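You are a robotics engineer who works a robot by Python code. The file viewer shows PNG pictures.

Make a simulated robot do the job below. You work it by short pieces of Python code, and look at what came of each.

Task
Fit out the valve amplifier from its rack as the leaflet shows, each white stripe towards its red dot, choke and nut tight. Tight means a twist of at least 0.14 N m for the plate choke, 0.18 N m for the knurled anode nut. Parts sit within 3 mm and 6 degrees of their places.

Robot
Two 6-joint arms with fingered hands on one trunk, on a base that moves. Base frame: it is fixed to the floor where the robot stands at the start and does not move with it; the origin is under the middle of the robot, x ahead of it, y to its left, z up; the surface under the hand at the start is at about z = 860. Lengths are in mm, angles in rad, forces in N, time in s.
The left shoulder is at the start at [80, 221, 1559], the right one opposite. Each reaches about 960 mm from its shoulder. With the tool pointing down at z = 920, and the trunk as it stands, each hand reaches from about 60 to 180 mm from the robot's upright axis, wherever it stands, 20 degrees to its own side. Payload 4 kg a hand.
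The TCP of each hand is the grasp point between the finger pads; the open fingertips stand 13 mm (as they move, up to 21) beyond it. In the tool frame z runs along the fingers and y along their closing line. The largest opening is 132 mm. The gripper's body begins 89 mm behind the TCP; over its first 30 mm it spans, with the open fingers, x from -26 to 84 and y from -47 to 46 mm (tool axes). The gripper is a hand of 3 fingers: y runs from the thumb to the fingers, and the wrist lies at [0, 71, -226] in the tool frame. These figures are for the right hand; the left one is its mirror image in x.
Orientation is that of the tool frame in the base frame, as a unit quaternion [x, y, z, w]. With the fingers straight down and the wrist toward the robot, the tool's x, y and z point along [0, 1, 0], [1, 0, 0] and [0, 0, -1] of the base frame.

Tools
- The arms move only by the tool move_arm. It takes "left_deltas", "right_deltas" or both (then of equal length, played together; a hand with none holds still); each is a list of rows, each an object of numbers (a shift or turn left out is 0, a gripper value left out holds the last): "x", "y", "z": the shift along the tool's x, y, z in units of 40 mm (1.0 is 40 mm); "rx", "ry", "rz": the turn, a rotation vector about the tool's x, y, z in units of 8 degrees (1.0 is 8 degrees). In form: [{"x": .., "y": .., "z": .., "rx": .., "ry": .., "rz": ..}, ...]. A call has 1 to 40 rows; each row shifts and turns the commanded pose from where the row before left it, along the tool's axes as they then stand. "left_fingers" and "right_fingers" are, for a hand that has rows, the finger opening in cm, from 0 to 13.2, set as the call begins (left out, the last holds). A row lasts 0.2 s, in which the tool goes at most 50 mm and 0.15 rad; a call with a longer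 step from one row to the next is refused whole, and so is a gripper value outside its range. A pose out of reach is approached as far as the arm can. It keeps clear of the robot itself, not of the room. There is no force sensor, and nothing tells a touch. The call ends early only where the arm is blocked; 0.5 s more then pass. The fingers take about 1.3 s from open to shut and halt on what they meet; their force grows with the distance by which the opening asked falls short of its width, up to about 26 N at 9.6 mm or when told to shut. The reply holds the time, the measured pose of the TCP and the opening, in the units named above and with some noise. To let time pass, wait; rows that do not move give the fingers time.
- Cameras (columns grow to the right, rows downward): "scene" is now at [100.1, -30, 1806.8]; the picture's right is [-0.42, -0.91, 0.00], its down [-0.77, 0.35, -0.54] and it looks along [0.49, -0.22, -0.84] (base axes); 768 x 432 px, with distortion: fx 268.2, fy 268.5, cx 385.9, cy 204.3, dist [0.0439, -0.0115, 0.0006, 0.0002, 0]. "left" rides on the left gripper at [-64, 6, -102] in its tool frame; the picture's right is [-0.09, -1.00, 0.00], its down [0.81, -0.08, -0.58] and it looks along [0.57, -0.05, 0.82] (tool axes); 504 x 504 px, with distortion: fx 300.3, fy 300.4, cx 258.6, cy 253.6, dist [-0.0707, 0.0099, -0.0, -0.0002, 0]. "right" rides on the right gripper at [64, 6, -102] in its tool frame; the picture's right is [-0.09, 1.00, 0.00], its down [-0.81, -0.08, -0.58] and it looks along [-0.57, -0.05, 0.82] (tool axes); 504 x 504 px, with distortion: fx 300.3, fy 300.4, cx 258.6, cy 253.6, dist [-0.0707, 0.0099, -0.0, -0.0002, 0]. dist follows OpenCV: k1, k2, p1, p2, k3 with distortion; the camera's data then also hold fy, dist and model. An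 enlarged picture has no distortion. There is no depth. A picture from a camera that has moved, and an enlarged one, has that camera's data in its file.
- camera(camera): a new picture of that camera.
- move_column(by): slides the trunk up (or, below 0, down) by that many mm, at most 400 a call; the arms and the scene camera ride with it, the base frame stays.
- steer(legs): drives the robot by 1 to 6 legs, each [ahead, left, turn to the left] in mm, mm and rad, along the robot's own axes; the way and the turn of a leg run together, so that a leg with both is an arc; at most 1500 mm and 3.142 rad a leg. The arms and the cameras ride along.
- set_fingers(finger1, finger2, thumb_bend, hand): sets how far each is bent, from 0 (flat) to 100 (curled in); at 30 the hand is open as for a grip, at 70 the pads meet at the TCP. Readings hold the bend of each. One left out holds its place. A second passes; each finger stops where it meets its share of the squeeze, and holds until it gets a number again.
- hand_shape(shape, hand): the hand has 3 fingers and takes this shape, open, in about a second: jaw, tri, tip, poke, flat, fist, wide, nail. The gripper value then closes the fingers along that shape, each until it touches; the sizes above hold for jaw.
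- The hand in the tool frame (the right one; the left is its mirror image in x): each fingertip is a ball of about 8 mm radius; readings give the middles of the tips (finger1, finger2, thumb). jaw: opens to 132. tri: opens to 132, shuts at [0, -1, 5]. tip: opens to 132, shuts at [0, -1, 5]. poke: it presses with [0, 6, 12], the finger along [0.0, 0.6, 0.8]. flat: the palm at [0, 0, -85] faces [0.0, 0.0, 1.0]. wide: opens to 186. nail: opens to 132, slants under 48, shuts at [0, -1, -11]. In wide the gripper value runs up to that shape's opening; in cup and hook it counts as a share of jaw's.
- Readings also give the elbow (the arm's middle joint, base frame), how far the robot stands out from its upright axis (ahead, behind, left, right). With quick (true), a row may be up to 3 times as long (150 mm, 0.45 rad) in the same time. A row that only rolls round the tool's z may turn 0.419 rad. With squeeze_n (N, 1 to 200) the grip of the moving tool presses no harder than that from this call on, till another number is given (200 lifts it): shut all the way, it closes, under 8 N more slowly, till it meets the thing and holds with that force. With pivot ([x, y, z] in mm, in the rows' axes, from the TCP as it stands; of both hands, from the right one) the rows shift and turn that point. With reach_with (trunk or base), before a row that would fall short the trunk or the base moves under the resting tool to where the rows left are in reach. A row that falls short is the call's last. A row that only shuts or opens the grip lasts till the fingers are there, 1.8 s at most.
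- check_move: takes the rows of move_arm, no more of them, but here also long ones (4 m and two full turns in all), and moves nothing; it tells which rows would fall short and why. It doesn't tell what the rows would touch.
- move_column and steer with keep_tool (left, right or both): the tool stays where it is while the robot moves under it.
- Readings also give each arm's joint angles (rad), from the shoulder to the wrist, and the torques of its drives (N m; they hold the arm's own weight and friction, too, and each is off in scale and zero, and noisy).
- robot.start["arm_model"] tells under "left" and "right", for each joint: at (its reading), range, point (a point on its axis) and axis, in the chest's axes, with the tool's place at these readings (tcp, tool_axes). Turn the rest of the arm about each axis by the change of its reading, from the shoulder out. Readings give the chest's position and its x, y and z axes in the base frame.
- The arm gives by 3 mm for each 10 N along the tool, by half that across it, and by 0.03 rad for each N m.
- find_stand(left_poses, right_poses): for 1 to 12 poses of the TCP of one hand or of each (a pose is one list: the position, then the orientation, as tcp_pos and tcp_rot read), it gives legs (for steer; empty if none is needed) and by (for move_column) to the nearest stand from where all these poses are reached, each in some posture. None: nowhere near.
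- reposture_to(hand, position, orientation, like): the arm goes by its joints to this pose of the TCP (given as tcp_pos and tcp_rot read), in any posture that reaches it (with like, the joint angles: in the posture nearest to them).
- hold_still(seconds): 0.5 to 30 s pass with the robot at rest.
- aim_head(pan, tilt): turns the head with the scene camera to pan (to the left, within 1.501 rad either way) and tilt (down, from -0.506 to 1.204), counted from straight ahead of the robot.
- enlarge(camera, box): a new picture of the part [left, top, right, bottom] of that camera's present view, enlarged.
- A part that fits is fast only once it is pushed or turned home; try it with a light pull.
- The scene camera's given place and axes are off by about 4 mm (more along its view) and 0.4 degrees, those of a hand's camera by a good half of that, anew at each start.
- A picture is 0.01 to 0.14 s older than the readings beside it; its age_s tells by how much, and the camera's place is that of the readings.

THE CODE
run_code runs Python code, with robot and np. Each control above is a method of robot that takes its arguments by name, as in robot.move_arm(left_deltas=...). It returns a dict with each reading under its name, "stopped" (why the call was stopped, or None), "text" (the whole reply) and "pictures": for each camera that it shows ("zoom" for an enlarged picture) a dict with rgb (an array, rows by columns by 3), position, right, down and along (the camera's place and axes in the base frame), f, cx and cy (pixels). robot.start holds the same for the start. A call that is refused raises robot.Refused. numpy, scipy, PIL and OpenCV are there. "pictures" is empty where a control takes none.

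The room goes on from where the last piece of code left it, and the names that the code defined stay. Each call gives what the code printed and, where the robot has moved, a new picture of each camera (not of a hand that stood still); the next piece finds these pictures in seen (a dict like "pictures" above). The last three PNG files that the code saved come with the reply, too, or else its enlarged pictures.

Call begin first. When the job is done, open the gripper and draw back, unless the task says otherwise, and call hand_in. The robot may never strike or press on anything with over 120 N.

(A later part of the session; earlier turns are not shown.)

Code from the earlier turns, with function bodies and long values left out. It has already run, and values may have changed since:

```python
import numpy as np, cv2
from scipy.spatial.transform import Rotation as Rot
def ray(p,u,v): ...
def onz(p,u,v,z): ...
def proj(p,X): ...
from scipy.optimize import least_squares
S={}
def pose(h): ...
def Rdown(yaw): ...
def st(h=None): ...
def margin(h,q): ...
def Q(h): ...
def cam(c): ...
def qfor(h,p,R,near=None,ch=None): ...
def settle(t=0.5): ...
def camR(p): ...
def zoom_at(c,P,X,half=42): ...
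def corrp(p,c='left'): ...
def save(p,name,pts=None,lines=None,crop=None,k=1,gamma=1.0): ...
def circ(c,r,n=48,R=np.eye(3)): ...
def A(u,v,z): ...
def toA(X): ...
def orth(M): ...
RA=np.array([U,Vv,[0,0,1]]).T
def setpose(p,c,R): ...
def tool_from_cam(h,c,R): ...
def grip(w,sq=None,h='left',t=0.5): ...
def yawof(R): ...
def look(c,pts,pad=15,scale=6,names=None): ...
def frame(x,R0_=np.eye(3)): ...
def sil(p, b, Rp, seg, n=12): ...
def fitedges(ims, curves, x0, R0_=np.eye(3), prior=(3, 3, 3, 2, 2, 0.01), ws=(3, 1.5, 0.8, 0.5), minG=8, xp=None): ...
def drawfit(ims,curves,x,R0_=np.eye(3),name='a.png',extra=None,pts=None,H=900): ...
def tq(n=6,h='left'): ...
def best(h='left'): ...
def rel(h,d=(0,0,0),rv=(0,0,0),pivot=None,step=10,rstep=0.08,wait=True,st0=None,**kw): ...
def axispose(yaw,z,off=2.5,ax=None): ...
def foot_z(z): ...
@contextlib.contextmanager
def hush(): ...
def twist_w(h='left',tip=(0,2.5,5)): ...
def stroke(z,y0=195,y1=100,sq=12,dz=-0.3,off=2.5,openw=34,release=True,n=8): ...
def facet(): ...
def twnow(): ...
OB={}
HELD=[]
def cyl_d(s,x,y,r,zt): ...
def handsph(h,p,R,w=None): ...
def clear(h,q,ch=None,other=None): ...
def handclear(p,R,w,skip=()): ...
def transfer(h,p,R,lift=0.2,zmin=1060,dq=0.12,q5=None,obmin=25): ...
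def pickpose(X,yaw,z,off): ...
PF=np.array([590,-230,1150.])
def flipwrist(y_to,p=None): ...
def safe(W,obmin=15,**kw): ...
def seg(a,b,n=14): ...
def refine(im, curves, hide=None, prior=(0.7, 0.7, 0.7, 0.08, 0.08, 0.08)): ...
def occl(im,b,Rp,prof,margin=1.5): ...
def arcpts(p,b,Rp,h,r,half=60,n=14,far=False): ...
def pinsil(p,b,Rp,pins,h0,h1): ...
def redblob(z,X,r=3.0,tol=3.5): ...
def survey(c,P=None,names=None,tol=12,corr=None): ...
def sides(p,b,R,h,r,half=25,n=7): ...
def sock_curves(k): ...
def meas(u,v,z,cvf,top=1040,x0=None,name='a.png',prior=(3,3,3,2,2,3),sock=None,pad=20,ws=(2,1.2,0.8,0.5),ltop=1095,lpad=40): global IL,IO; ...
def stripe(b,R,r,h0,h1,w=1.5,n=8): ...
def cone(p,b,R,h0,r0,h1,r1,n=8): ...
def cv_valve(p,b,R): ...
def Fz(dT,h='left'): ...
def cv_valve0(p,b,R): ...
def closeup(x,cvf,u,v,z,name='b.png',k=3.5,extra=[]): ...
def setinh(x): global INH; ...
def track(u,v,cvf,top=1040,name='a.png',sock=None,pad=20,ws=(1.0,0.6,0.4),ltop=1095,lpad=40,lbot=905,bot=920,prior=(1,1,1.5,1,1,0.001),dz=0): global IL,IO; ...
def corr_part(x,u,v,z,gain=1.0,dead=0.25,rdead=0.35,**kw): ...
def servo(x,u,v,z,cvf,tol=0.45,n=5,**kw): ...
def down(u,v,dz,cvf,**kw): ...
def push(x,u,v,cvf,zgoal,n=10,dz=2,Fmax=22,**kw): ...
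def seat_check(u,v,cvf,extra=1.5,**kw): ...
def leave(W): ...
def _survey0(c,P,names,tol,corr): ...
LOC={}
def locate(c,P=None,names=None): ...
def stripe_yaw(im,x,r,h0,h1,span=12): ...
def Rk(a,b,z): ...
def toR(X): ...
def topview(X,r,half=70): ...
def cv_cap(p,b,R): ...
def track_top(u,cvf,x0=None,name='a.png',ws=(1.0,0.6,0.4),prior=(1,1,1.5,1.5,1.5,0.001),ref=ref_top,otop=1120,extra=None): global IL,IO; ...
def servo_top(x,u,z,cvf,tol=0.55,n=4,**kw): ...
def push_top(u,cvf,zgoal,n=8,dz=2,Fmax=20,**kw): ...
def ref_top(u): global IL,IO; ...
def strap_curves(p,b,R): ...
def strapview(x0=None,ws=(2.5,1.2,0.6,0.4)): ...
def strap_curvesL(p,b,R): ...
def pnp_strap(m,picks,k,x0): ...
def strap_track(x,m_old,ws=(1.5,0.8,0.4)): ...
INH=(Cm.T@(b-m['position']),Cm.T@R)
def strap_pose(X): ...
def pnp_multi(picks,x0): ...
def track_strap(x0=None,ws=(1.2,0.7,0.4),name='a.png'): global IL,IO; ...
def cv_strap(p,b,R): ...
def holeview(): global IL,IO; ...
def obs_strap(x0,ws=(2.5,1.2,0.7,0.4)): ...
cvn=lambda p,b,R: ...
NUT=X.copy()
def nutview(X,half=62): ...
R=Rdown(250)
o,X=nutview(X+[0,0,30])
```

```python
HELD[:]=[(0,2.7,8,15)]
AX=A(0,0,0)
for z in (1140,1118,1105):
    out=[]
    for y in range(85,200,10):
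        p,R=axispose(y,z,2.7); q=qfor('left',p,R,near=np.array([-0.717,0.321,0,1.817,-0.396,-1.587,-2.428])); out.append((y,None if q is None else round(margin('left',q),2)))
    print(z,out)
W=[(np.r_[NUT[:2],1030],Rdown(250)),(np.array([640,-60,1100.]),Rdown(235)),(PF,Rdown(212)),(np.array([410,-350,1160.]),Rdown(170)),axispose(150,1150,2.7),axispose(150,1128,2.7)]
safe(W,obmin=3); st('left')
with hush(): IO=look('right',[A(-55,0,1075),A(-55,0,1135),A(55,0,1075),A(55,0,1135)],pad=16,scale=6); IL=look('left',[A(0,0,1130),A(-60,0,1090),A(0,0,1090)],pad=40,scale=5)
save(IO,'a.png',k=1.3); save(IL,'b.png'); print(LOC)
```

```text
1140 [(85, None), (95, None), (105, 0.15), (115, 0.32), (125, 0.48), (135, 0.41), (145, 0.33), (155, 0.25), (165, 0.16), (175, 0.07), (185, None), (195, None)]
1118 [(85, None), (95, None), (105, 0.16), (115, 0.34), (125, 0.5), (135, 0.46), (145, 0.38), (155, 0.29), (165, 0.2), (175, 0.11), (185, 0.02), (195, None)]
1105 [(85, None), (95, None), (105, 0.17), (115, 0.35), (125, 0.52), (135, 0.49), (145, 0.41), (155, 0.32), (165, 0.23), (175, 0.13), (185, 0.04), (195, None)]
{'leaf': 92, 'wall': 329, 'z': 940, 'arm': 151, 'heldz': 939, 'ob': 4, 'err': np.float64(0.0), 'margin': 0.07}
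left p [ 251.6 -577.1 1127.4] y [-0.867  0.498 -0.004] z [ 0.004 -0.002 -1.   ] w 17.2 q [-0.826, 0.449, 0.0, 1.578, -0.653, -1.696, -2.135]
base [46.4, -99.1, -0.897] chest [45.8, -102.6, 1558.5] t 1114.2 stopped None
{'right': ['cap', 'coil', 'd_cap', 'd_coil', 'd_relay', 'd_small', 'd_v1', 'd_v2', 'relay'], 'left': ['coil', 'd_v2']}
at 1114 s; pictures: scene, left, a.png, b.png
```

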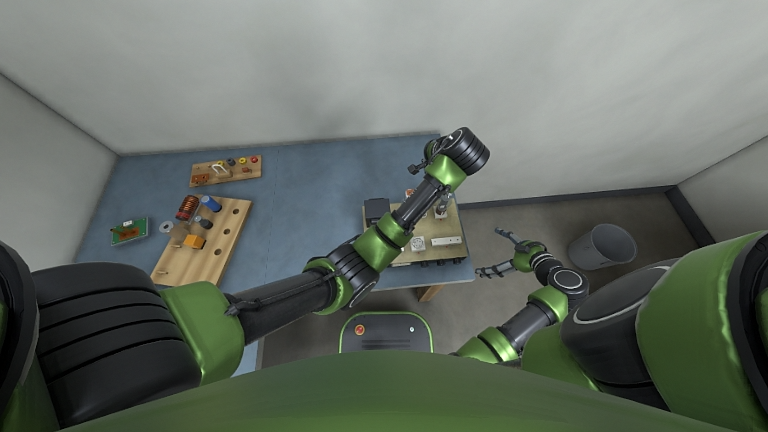

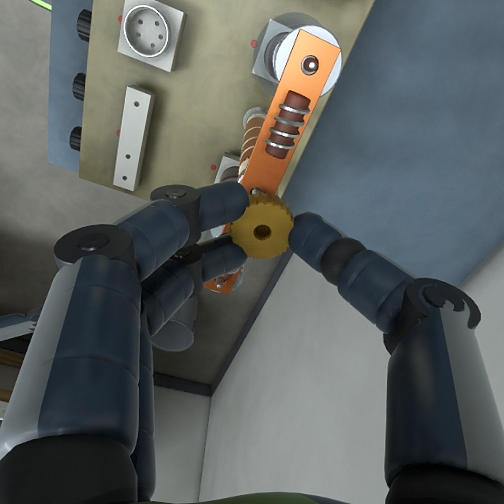

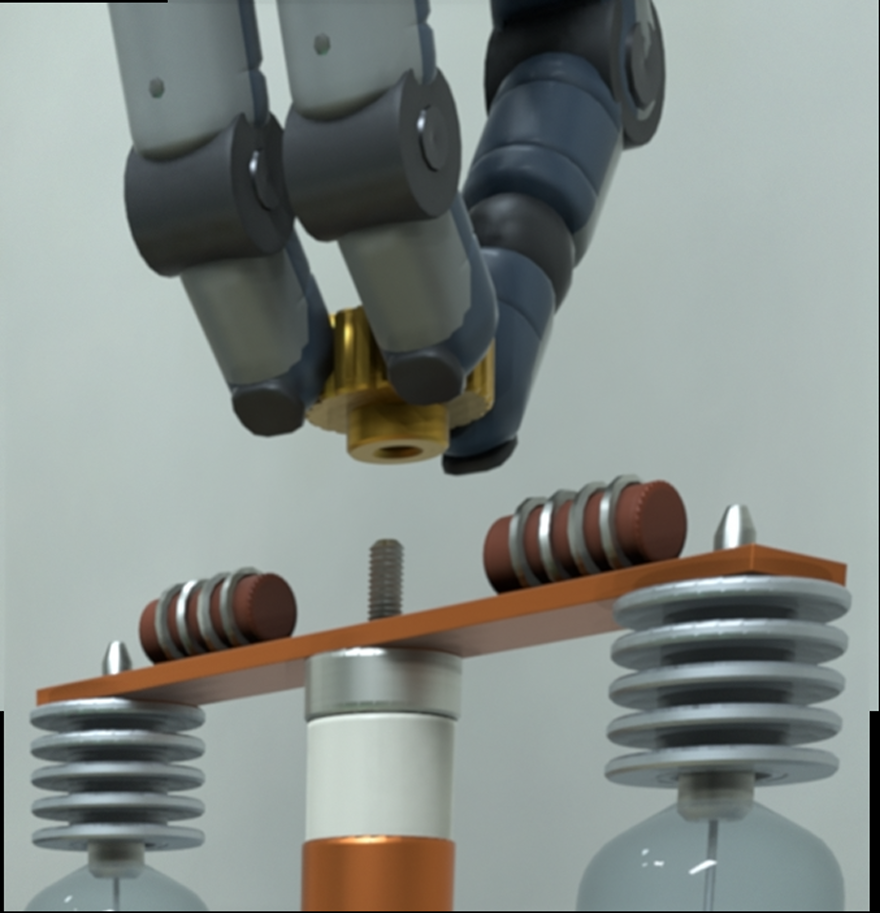

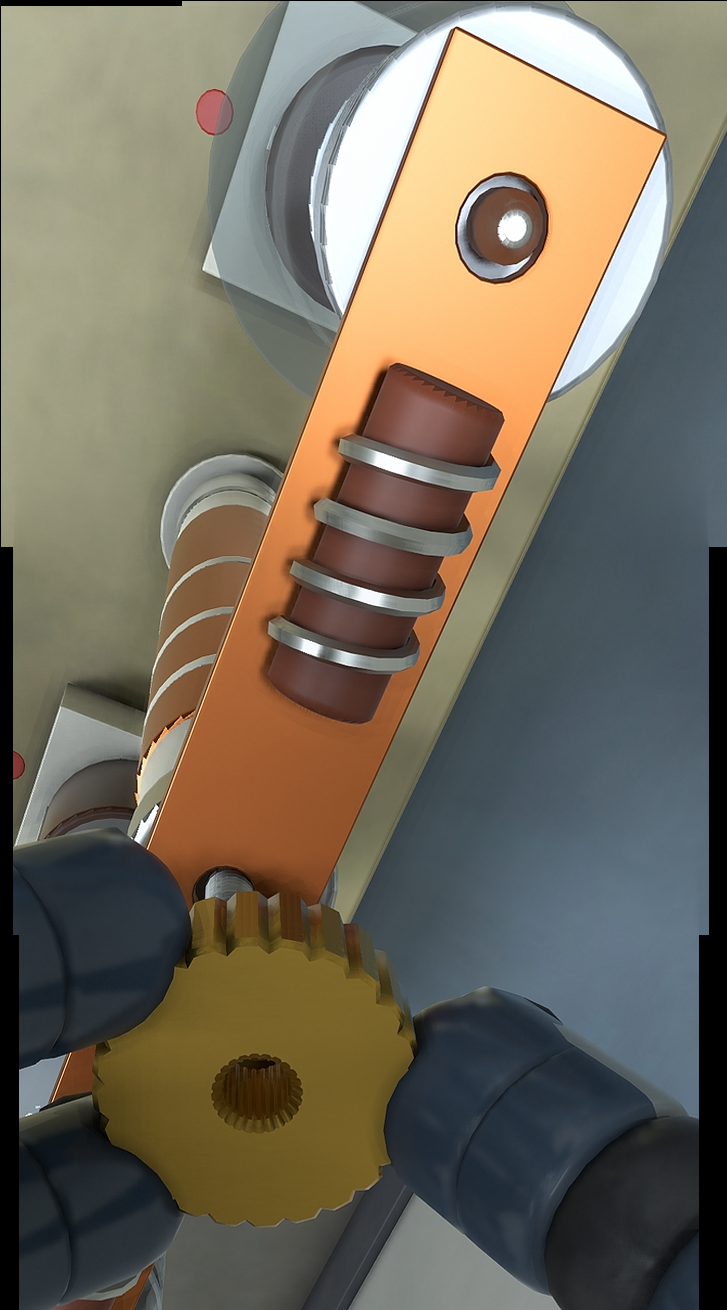

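```python
XST=np.r_[A(-0.3,0.0,1089.2),0,0,0]
def strap_ref(b,R):
    P_=lambda u,v,h=0:b+R@[u,v,h]
    return [seg(P_(-68,s*9),P_(-20,s*9),24) for s in(1,-1)]+[circ(P_(-60,0),3.6,20,R)[:-1],seg(P_(-70,-7),P_(-70,7),8)]
def cv_nut(p,b,R):
    if p['cam']=='left': return [circ(b+16*R[:,2],3.65,24,R)[:-1],arcpts(p,b,R,15.4,12.8,35,14,far=True),arcpts(p,b,R,5.4,12.8,28,12)]
    return [*sil(p,b,R,(0.6,3.6,7.0),5),arcpts(p,b,R,0,6.9,70,14,far=True),circ(b,3.3,20,R)[:-1]]
def refL(ws=(1.6,0.8,0.4)):
    global IL
    piv=IL['position']; cs=[c-piv for c in strap_ref(*frame(XST,RA))]
    with hush(): x=fitedges([IL],lambda p,b,R:[c@R.T+b for c in cs],np.r_[piv,0,0,0],prior=(1.5,1.5,1.5,.15,.15,.15),ws=ws)
    b,R=frame(x); c2=R.T@(piv-b)+piv; R2=R.T@IL['R']; d=c2-piv; IL=setpose(IL,c2,R2); IL['c']=c2; IL['R']=R2; return d
def track_nut(x0=None,ws=(1.0,0.6,0.4),name='a.png',prior=(1.5,1.5,1.5,1.5,1.5,0.001),cvf=None):
    global IO,IL
    cvf=cvf or cv_nut
    with hush(): IO=look('right',[A(-25,0,1080),A(-25,0,1125),A(25,0,1080),A(25,0,1125)],pad=10,scale=6); IL=look('left',[A(0,0,1120),A(-72,0,1090),A(0,0,1090)],pad=38,scale=5)
    d=refL()
    if x0 is None:
        b=IL['c']+IL['R']@INH[0]; Rp=IL['R']@INH[1]; x0=np.r_[b,np.degrees(Rot.from_matrix(Rp@RA.T).as_rotvec())]; x0[5]=0
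    with hush(): x=fitedges([IO,IL],cvf,x0,RA,prior=prior,ws=ws)
    print('nut',toA(x[:3]).round(2),'rot',x[3:].round(2),'dpred',(x-x0)[:5].round(1),'refL',d.round(1),LOC['left'])
    if name: drawfit([IO,IL],cvf,x,RA,extra=strap_ref(*frame(XST,RA))+list(sil(IL,A(0,0,0),np.eye(3),(1089.2,1100,2.5)))+list(sil(IO,A(0,0,0),np.eye(3),(1089.2,1100,2.5))),name=name,H=1000)
    setinh(x); return x
B=best(); x0=np.r_[B[0]+B[1]@[-0.24,2.7,17.3],0,0,0]
xn=track_nut(x0,ws=(2.0,1.2,0.7,0.4))
```

```text
locate left 4 ['coil', 'd_v2'] err 0.04 [-0.6  0.9 -0.9  0.3  0.3 -0.9]
nut [  -2.77    4.51 1112.04] rot [-1.85 -8.63 -0.  ] dpred [ 3.5 -0.7  1.8 -1.9 -8.6] refL [0.5 0.3 0.8] ['coil', 'd_v2']
at 1114 s; pictures: a.png
```

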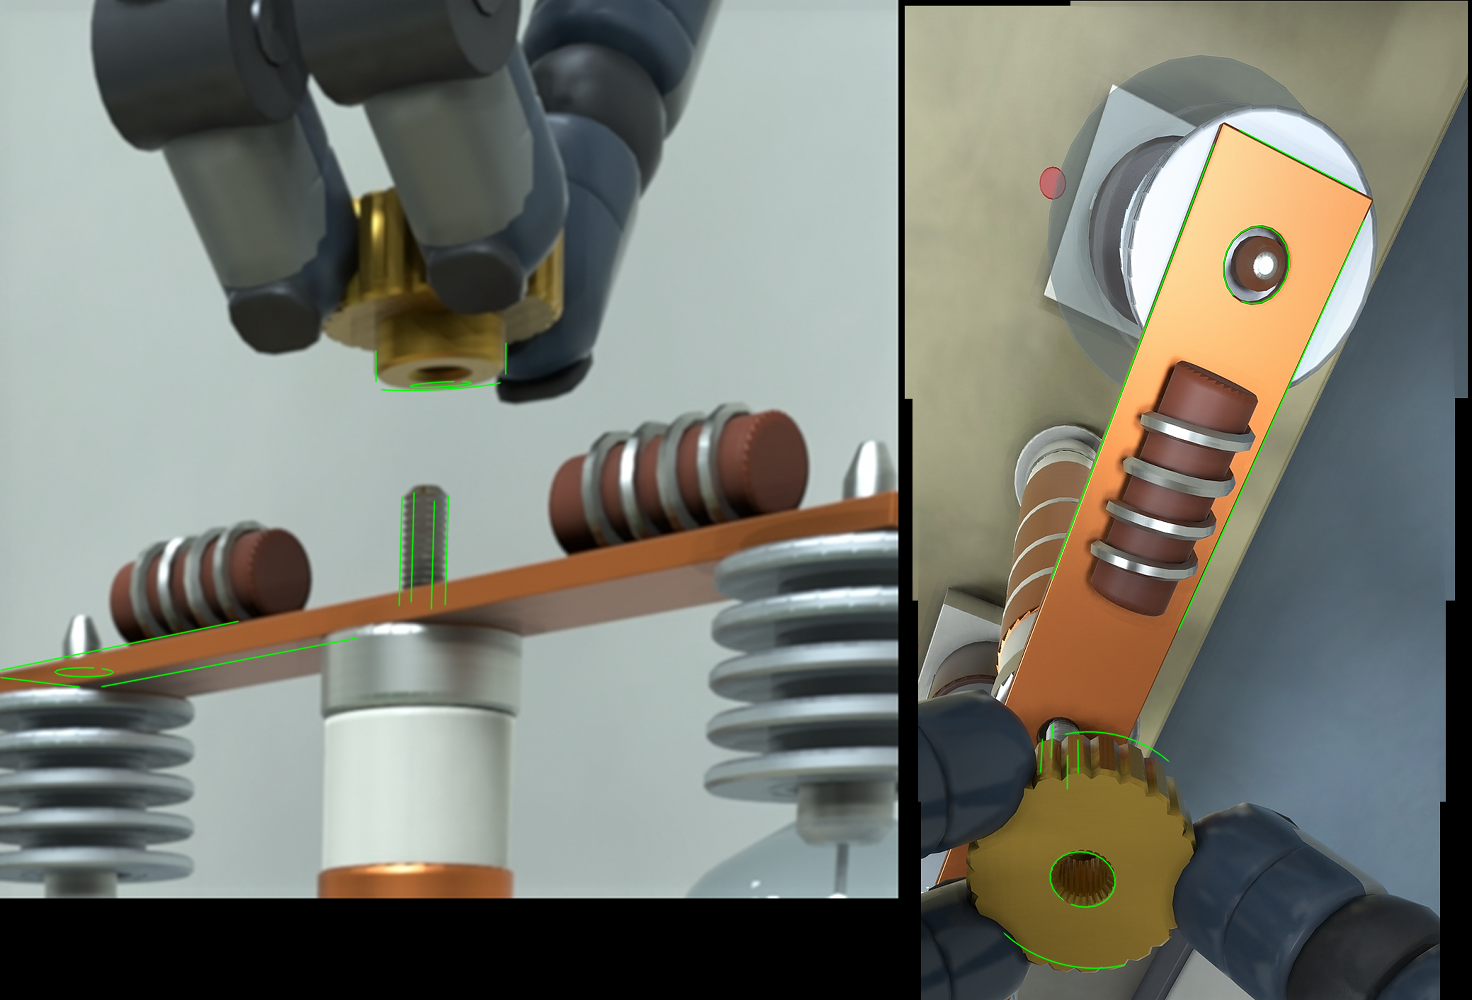

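```python
k=min(2,1000/IO['rgb'].shape[0],900/IO['rgb'].shape[1]); kl=min(2,1000/IL['rgb'].shape[0],900/IL['rgb'].shape[1]); W0=int(round(IO['rgb'].shape[1]*k))+4
o1,d1=ray(IO,440/k,373.5/k); o2,d2=ray(IL,(1082.5-W0)/kl,879/kl)
for H in (14,15,16,17):
    f=lambda x:np.r_[np.cross(x-o1,d1),np.cross(x+[0,0,H]-o2,d2)]
    r=least_squares(f,A(0,0,1113)); print(H,toA(r.x).round(2),np.abs(r.fun).max().round(2), B[1].T@(r.x+[0,0,H]-B[0]))
uv=proj(IO,A(0,3,1118)).astype(int)
b=r.x
save(IO,'a.png',crop=[uv[0]-100,uv[1]-80,uv[0]+100,uv[1]+70],k=5,lines=[circ(b,7),circ(b,3.3),circ(b+[0,0,4],7),circ(b+[0,0,4],13),circ(b+[0,0,16],13)])
```

```text
14 [  -0.81    2.72 1112.52] 0.09 [-0.021  1.558  1.069]
15 [  -1.07    2.68 1112.42] 0.15 [-0.286  1.525  0.166]
16 [  -1.34    2.63 1112.33] 0.4 [-0.551  1.492 -0.737]
17 [  -1.6     2.59 1112.23] 0.64 [-0.816  1.459 -1.641]
at 1114 s; pictures: a.png
```

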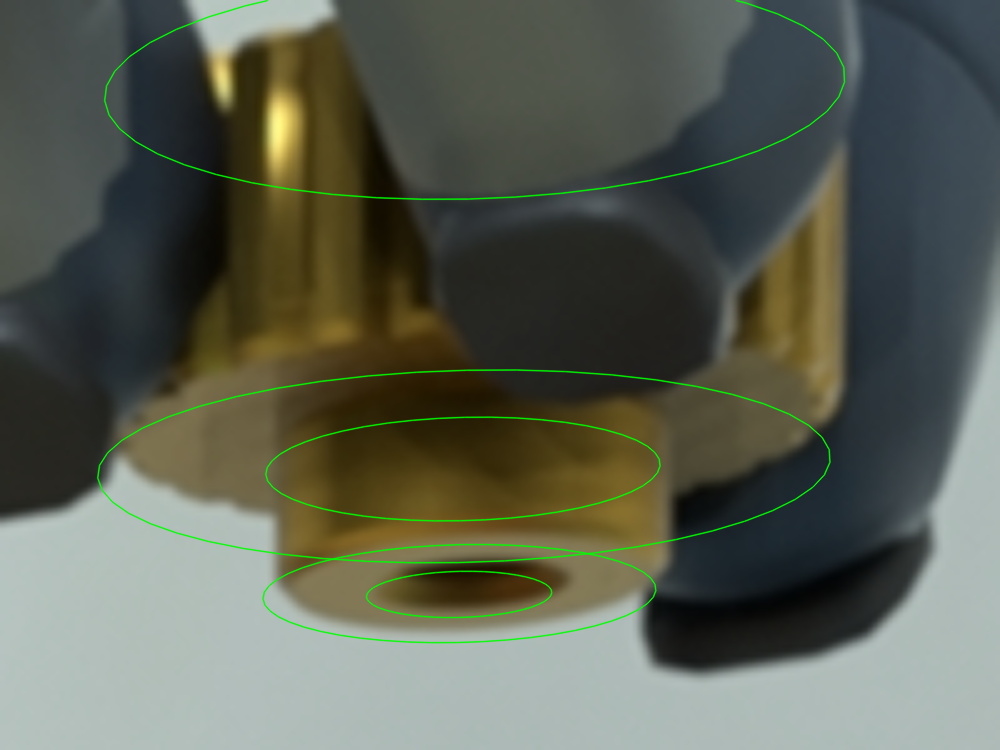

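```python
def cv_nut(p,b,R):
    if p['cam']=='left': return [circ(b+15*R[:,2],3.65,24,R)[:-1],arcpts(p,b,R,14.4,12.85,35,14,far=True),arcpts(p,b,R,5.4,12.85,22,12)]
    return [*sil(p,b,R,(0.8,2.6,7.0),4),arcpts(p,b,R,0.1,6.8,70,14,far=True),circ(b,3.45,20,R)[:-1]]
xn=track_nut(np.r_[A(-1.0,2.7,1112.6),0,0,0],ws=(0.7,0.5,0.4),prior=(1,1,1,0.7,0.7,0.001),name='b.png')
xn[3:]=0
corr_part(xn,0,0,1104.5)
xn=track_nut(prior=(1,1,1,0.7,0.7,0.001))
```

```text
nut [  -1.07    2.76 1112.5 ] rot [-1.31  0.14  0.  ] dpred [ 0.1  0.  -0.1 -1.3  0.1] refL [0.5 0.3 0.9] ['coil', 'd_v2']
nut [  -0.06   -0.   1103.58] rot [-1.27 -0.52  0.  ] dpred [-0.1  0.1 -0.   0.  -0.6] refL [0.6 0.5 0.5] ['coil', 'd_v1', 'd_v2']
at 1116 s; pictures: scene, left, b.png, a.png
```

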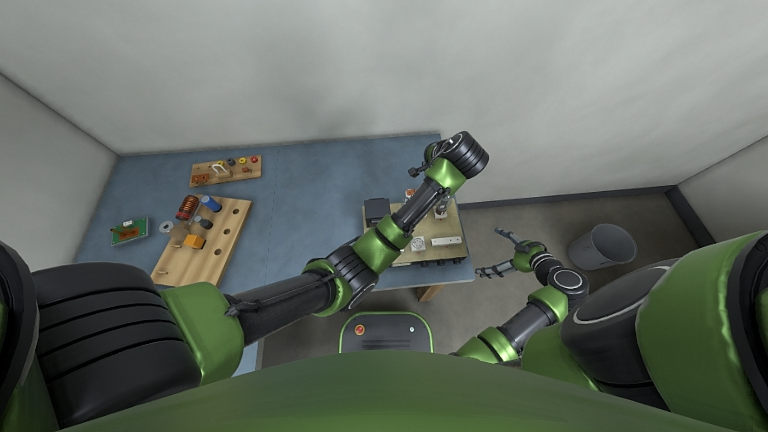

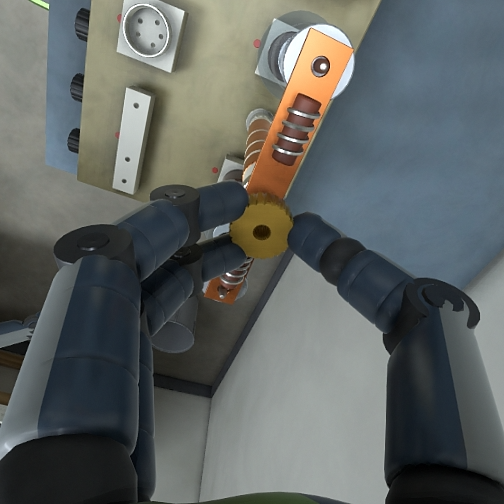

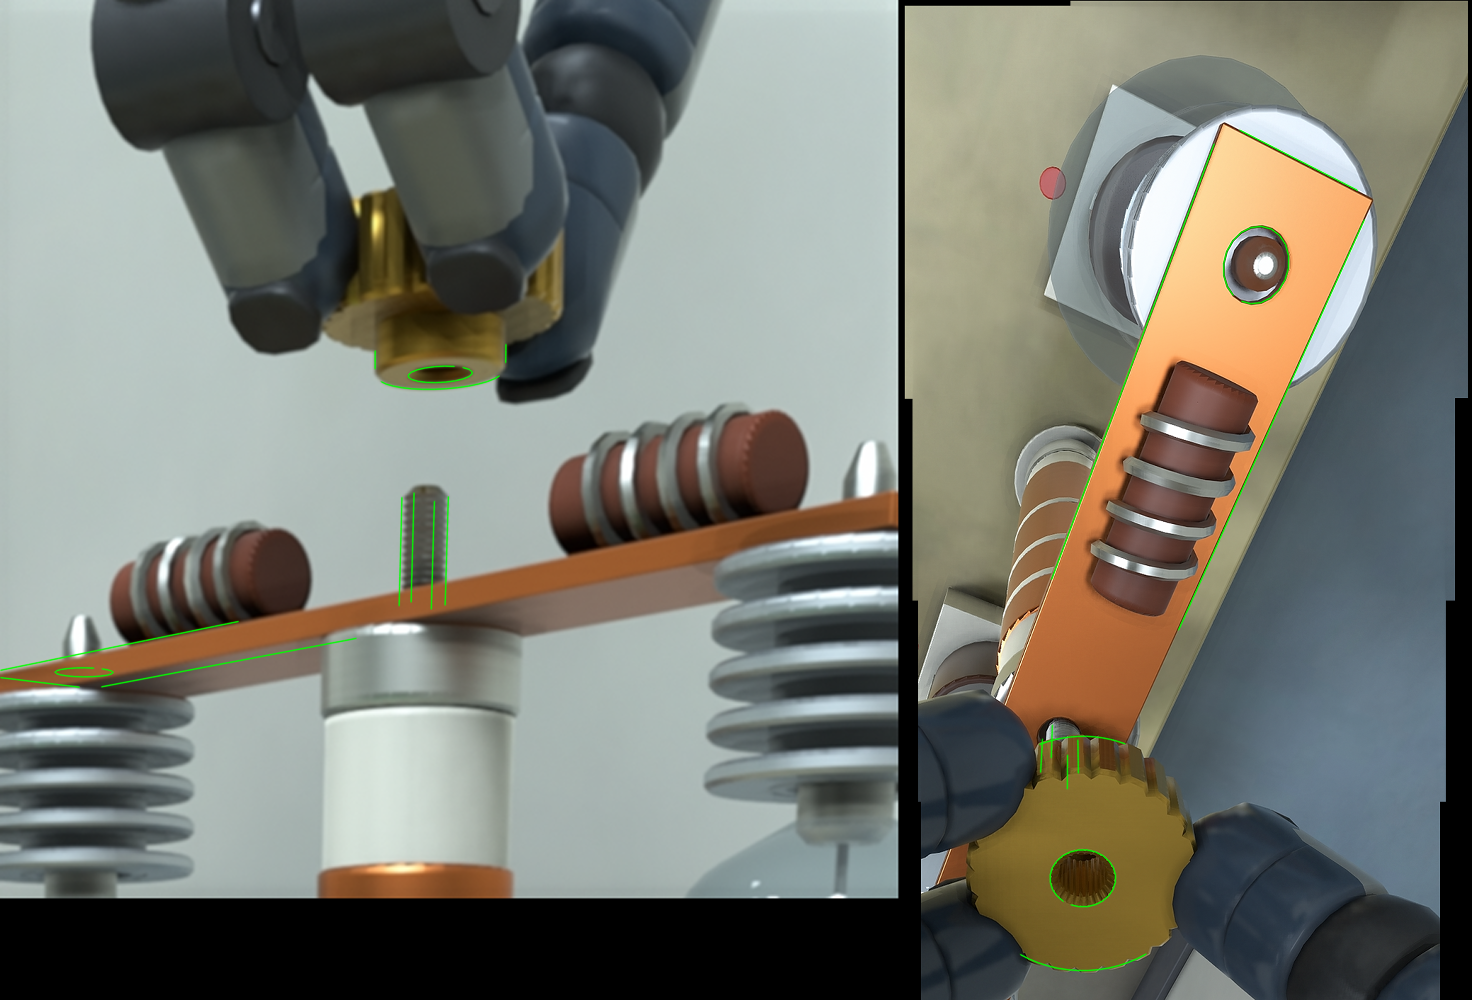

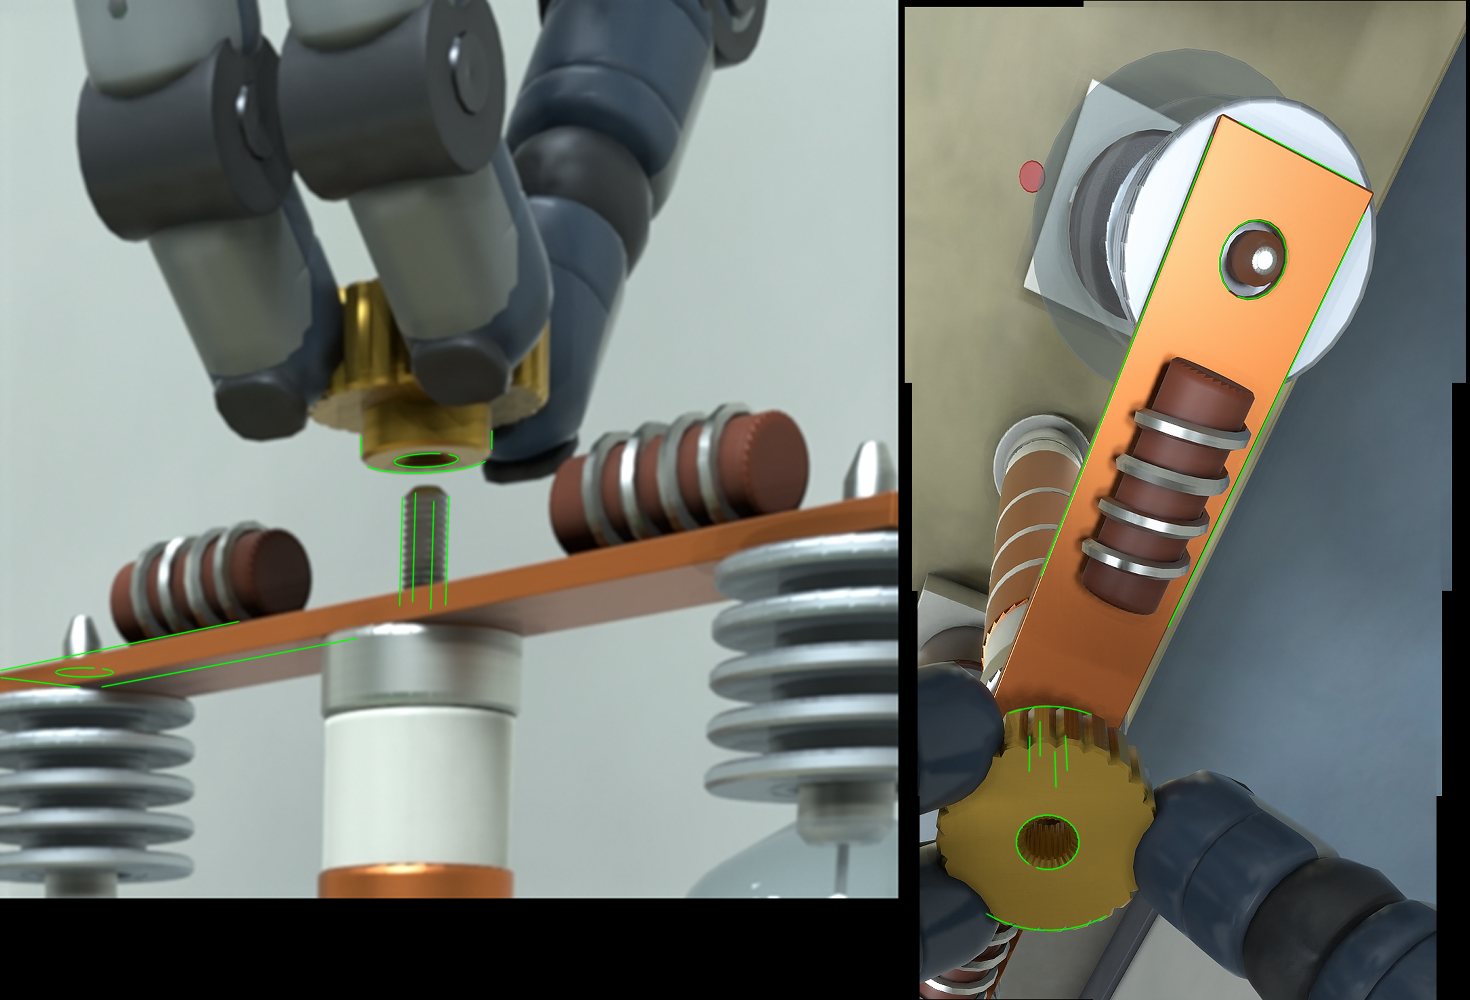

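```python
k=min(2,1000/IO['rgb'].shape[0],900/IO['rgb'].shape[1]); kl=min(2,1000/IL['rgb'].shape[0],900/IL['rgb'].shape[1]); W0=int(round(IO['rgb'].shape[1]*k))+4
def onv(p,u,v,vv=0):
    o,d=ray(p,u,v); n=RA[:,1]; t=((A(0,vv,0)-o)@n)/(d@n); return toA(o+t*d)
print('res -u inner face centre',onv(IO,283/k,570/k),'top',onv(IO,281/k,528/k),'outer face',onv(IO,779/k,462/k),onv(IO,775/k,410/k),'ring top',onv(IO,731/k,403/k),onv(IO,612/k,432/k),onv(IO,248/k,521/k))
print('left: inner top',toA(onz(IL,(1124-W0)/kl,612/kl,1099.2)))
T0=tq(3)
for i in range(4):
    rel('left',[0,0,-1.6],step=1.6); xn=track_nut(prior=(1,1,1.5,0.7,0.7,0.001)); F=Fz(tq(2)-T0); print('   tcp',pose('left')[0],'F',F.round(1))
    if -F[2]>3: break
```

```text
res -u inner face centre [ -23.047   -0.    1095.796] top [ -23.511    0.    1100.243] outer face [  48.997   -0.    1095.637] [  48.136   -0.    1100.299] ring top [  42.571   -0.    1101.853] [  27.043   -0.    1101.851] [ -29.305   -0.    1101.81 ]
left: inner top [ -22.766    0.781 1099.2  ]
nut [   0.11    0.36 1102.07] rot [-1.32 -0.8   0.  ] dpred [ 0.1  0.   0.2 -0.1 -0.3] refL [0.6 0.6 0.3] ['coil', 'd_v1', 'd_v2']
   tcp [ 248.6 -575.6 1117. ] F [-0. -0. -0.]
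nut [   0.03    0.44 1100.25] rot [-0.75 -0.01 -0.  ] dpred [-0.3 -0.  -0.4  0.5  0.8] refL [0.4 0.7 0.7] ['coil', 'd_v1', 'd_v2']
   tcp [ 248.9 -575.7 1114.4] F [ 0.2  0.1 -0.1]
nut [  -0.33   -0.11 1098.43] rot [-0.09  0.25 -0.  ] dpred [-0.2 -0.1 -0.4  0.7  0.3] refL [0.3 0.6 1.1] ['coil', 'd_v1', 'd_v2']
   tcp [ 250.2 -575.6 1113.2] F [-0.1  0.2 -0.1]
nut [  -0.03   -0.43 1096.93] rot [0.75 0.42 0.  ] dpred [-0.1 -0.  -0.4  0.9  0.2] refL [0.3 0.6 1.6] ['coil', 'd_v1', 'd_v2']
   tcp [ 249.3 -576.2 1110.8] F [-0.9  1.4 -0.3]
at 1126 s; pictures: scene, left, a.png
```

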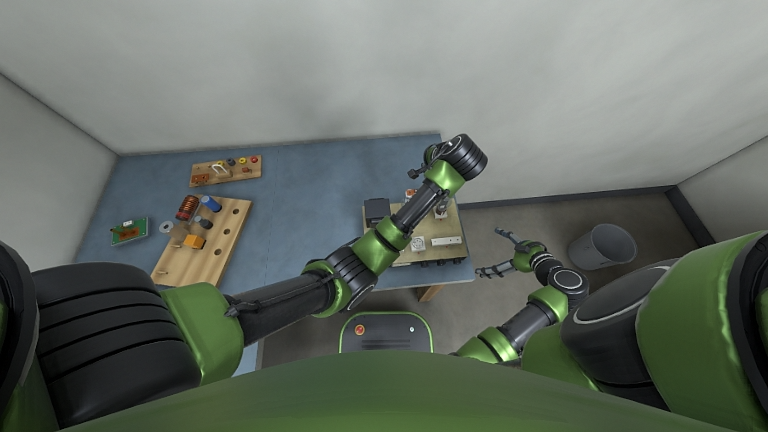

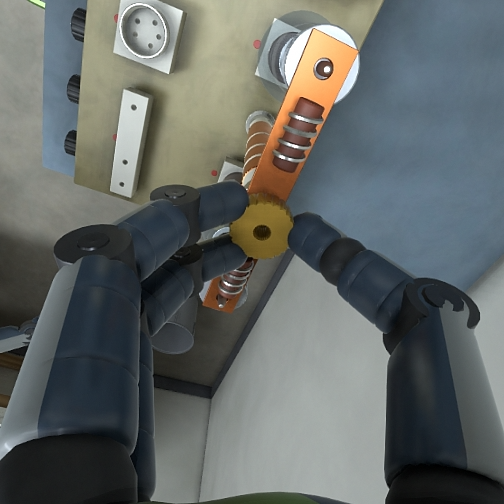

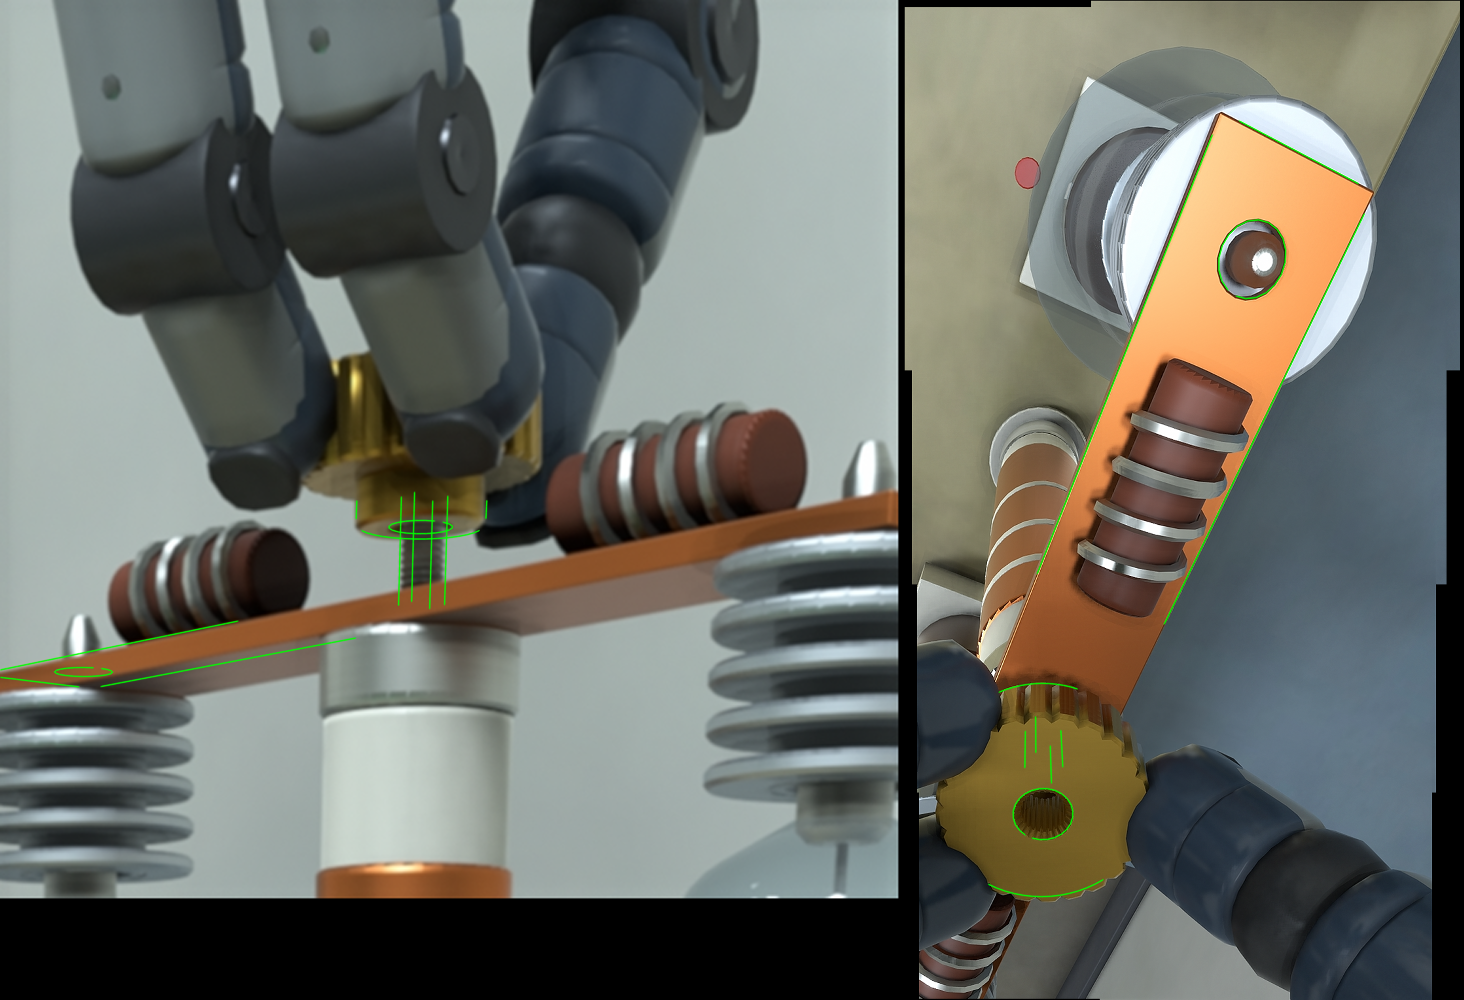

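```python
rel('left',RA@[0,0.4,0]+[0,0,-1.2],step=1.6)
for i in range(3):
    xn=track_nut(prior=(1,1,1.5,0.7,0.7,0.001)); F=Fz(tq(2)-T0); print('   tcp',pose('left')[0],'F',F.round(1))
    if -F[2]>2.5 or i==2: break
    rel('left',[0,0,-1.5],step=1.6)
```

```text
nut [  -0.22   -0.38 1095.94] rot [ 1.41  0.67 -0.  ] dpred [-0.2 -0.  -0.2  0.5  0.2] refL [0.1 0.9 1.6] ['coil', 'd_v1', 'd_v2']
   tcp [ 248.3 -575.5 1111.5] F [0.2 0.5 0.1]
nut [   0.47    0.17 1093.02] rot [1.48 3.1  0.  ] dpred [-0.6  0.  -0.1  0.1  2.4] refL [0.2 0.8 0.6] ['coil', 'd_v1', 'd_v2']
   tcp [ 250.  -576.2 1109.2] F [ 0.3 -0.5 -0.2]
nut [   0.59   -0.25 1092.35] rot [1.93 2.95 0.  ] dpred [ 0.1  0.4  0.4  0.4 -0.1] refL [0.2 1.1 1.4] ['coil', 'd_v1', 'd_v2']
   tcp [ 248.8 -576.7 1107.6] F [ 0.5 -0.5  0.3]
at 1132 s; pictures: scene, left, a.png
```

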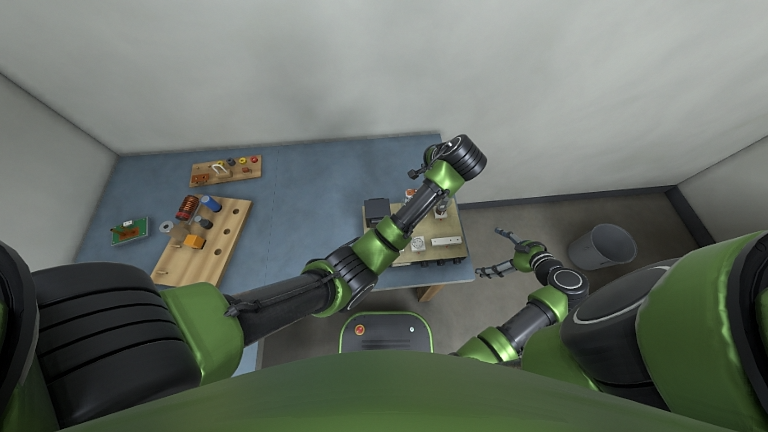

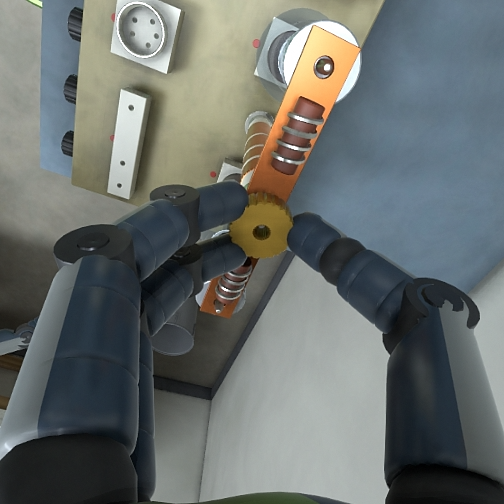

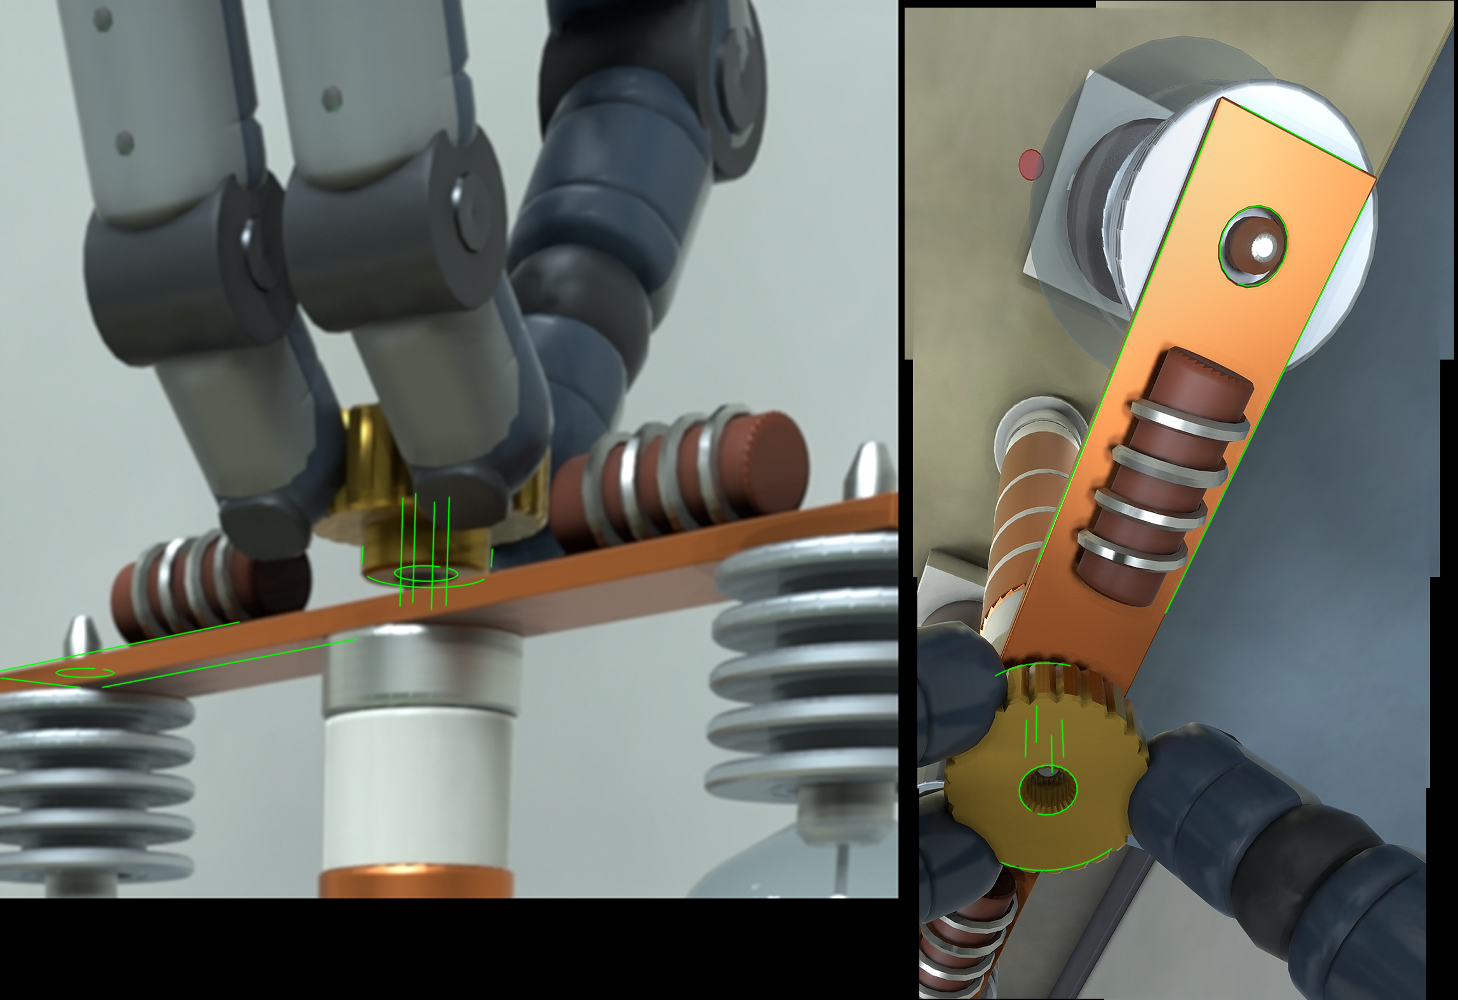

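```python
def cv_nutO(p,b,R):
    return [*sil(p,b,R,(0.8,2.6,7.0),4),arcpts(p,b,R,0.25,7.0,60,14)]
def nutz(z0,name='a.png'):
    global IO
    with hush():
        IO=look('right',[A(-18,0,1085),A(-18,0,1110),A(18,0,1085),A(18,0,1110)],pad=5,scale=6)
        x=fitedges([IO],cv_nutO,np.r_[A(0,0,z0),0,0,0],RA,prior=(.5,.5,1.5,.001,.001,.001),ws=(0.9,0.6,0.4))
    if name:
        uv=proj(IO,A(0,0,1096)).astype(int); save(IO,name,crop=[uv[0]-150,uv[1]-100,uv[0]+150,uv[1]+80],k=3.5,lines=cv_nutO(IO,x[:3],np.eye(3)))
    return x[2]
zn=nutz(1092.4,'b.png'); print(zn)
for i in range(2):
    rel('left',[0,0,-1.2],step=1.6); F=Fz(tq(2)-T0); zn=nutz(zn-0.6); print(round(zn,2),'   tcp',pose('left')[0],'F',F.round(1))
    if -F[2]>2.5: break
```

```text
1091.7062378938685
1091.67    tcp [ 249.  -576.5 1107.3] F [ 2.2  0.8 -1.9]
1091.62    tcp [ 249.6 -576.1 1107.3] F [ 0.5  0.  -3.5]
at 1136 s; pictures: scene, b.png, a.png
```

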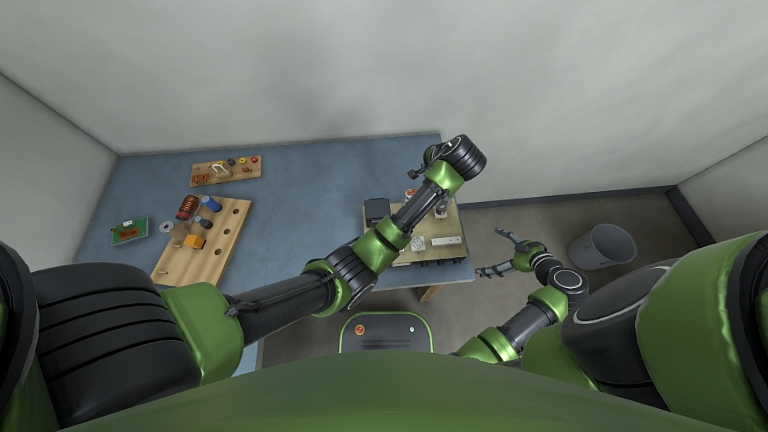

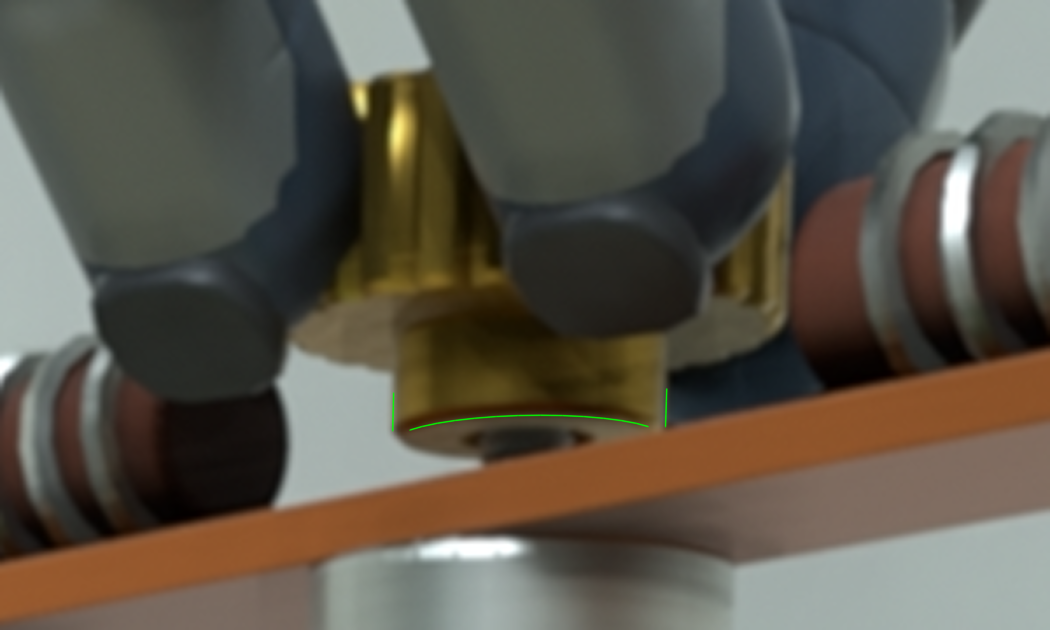

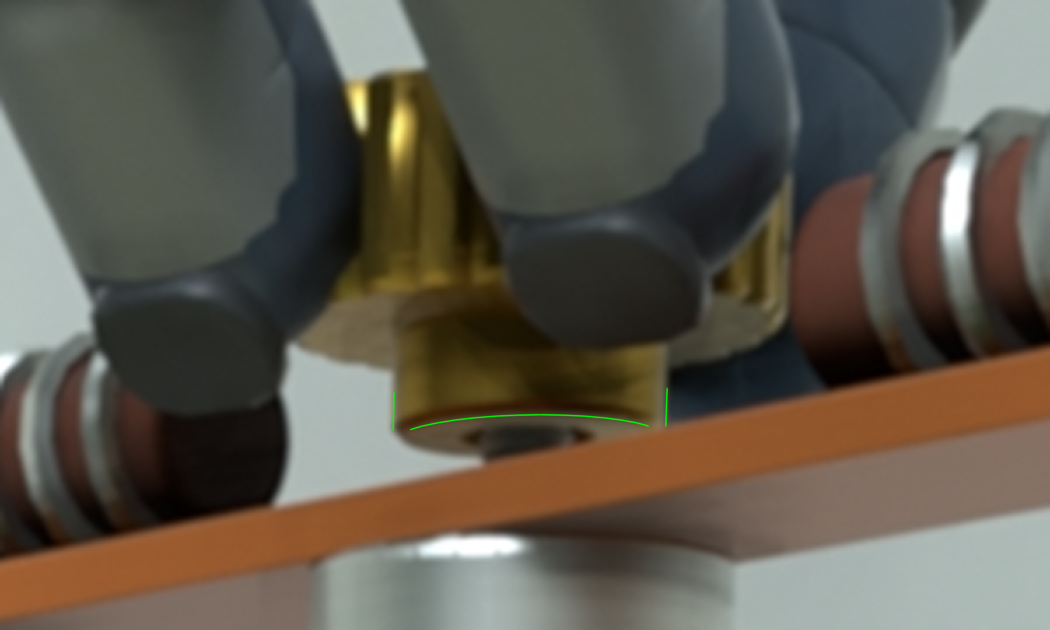

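```python
B=best(); print(yawof(B[1]),toA(B[0]+B[1]@[0,1.6,0]), B[1].T@(A(0,0,1106.7)-B[0]))
tw=lambda: float(np.array(S['left_joint torques'][4:])@twist_w())
print('tw0',tw())
for i in range(4):
    s_=rel('left',[0,0,0],[0,0,-8.3],pivot=A(0,0,1100),st0=best() if i==0 else None,wait=False); print(i,s_,round(tw(),3),round(yawof(pose('left')[1]),1))
settle(); zn=nutz(zn,'a.png'); print(zn,S['left_fingertips'],Fz(tq(2)-T0).round(1))
P=cam('left'); save(zoom_at('left',P,A(0,0,1100),80),'b.png',k=1.6)
```

```text
locate left 4 ['coil', 'd_v2'] err 0.06 [ 0.6 -0.1  0.6 -0.4  1.   1.4]
150.243251712138 [  -0.086    0.842 1106.746] [-0.159  2.431  0.046]
tw0 0.0697706941938874
locate left 4 ['coil', 'd_v2'] err 0.06 [ 0.6 -0.1  0.6 -0.5  1.   1.3]
0 None 0.091 142.1
1 None 0.148 133.8
2 None 0.054 125.6
3 None 0.068 117.1
1091.627976072788 [[-11.1, 15.4, 5.1], [12.0, 15.2, 4.0], [0.1, -15.7, 3.3]] [-0.1 -0.9 -4.6]
at 1141 s; pictures: scene, left, a.png, b.png
```

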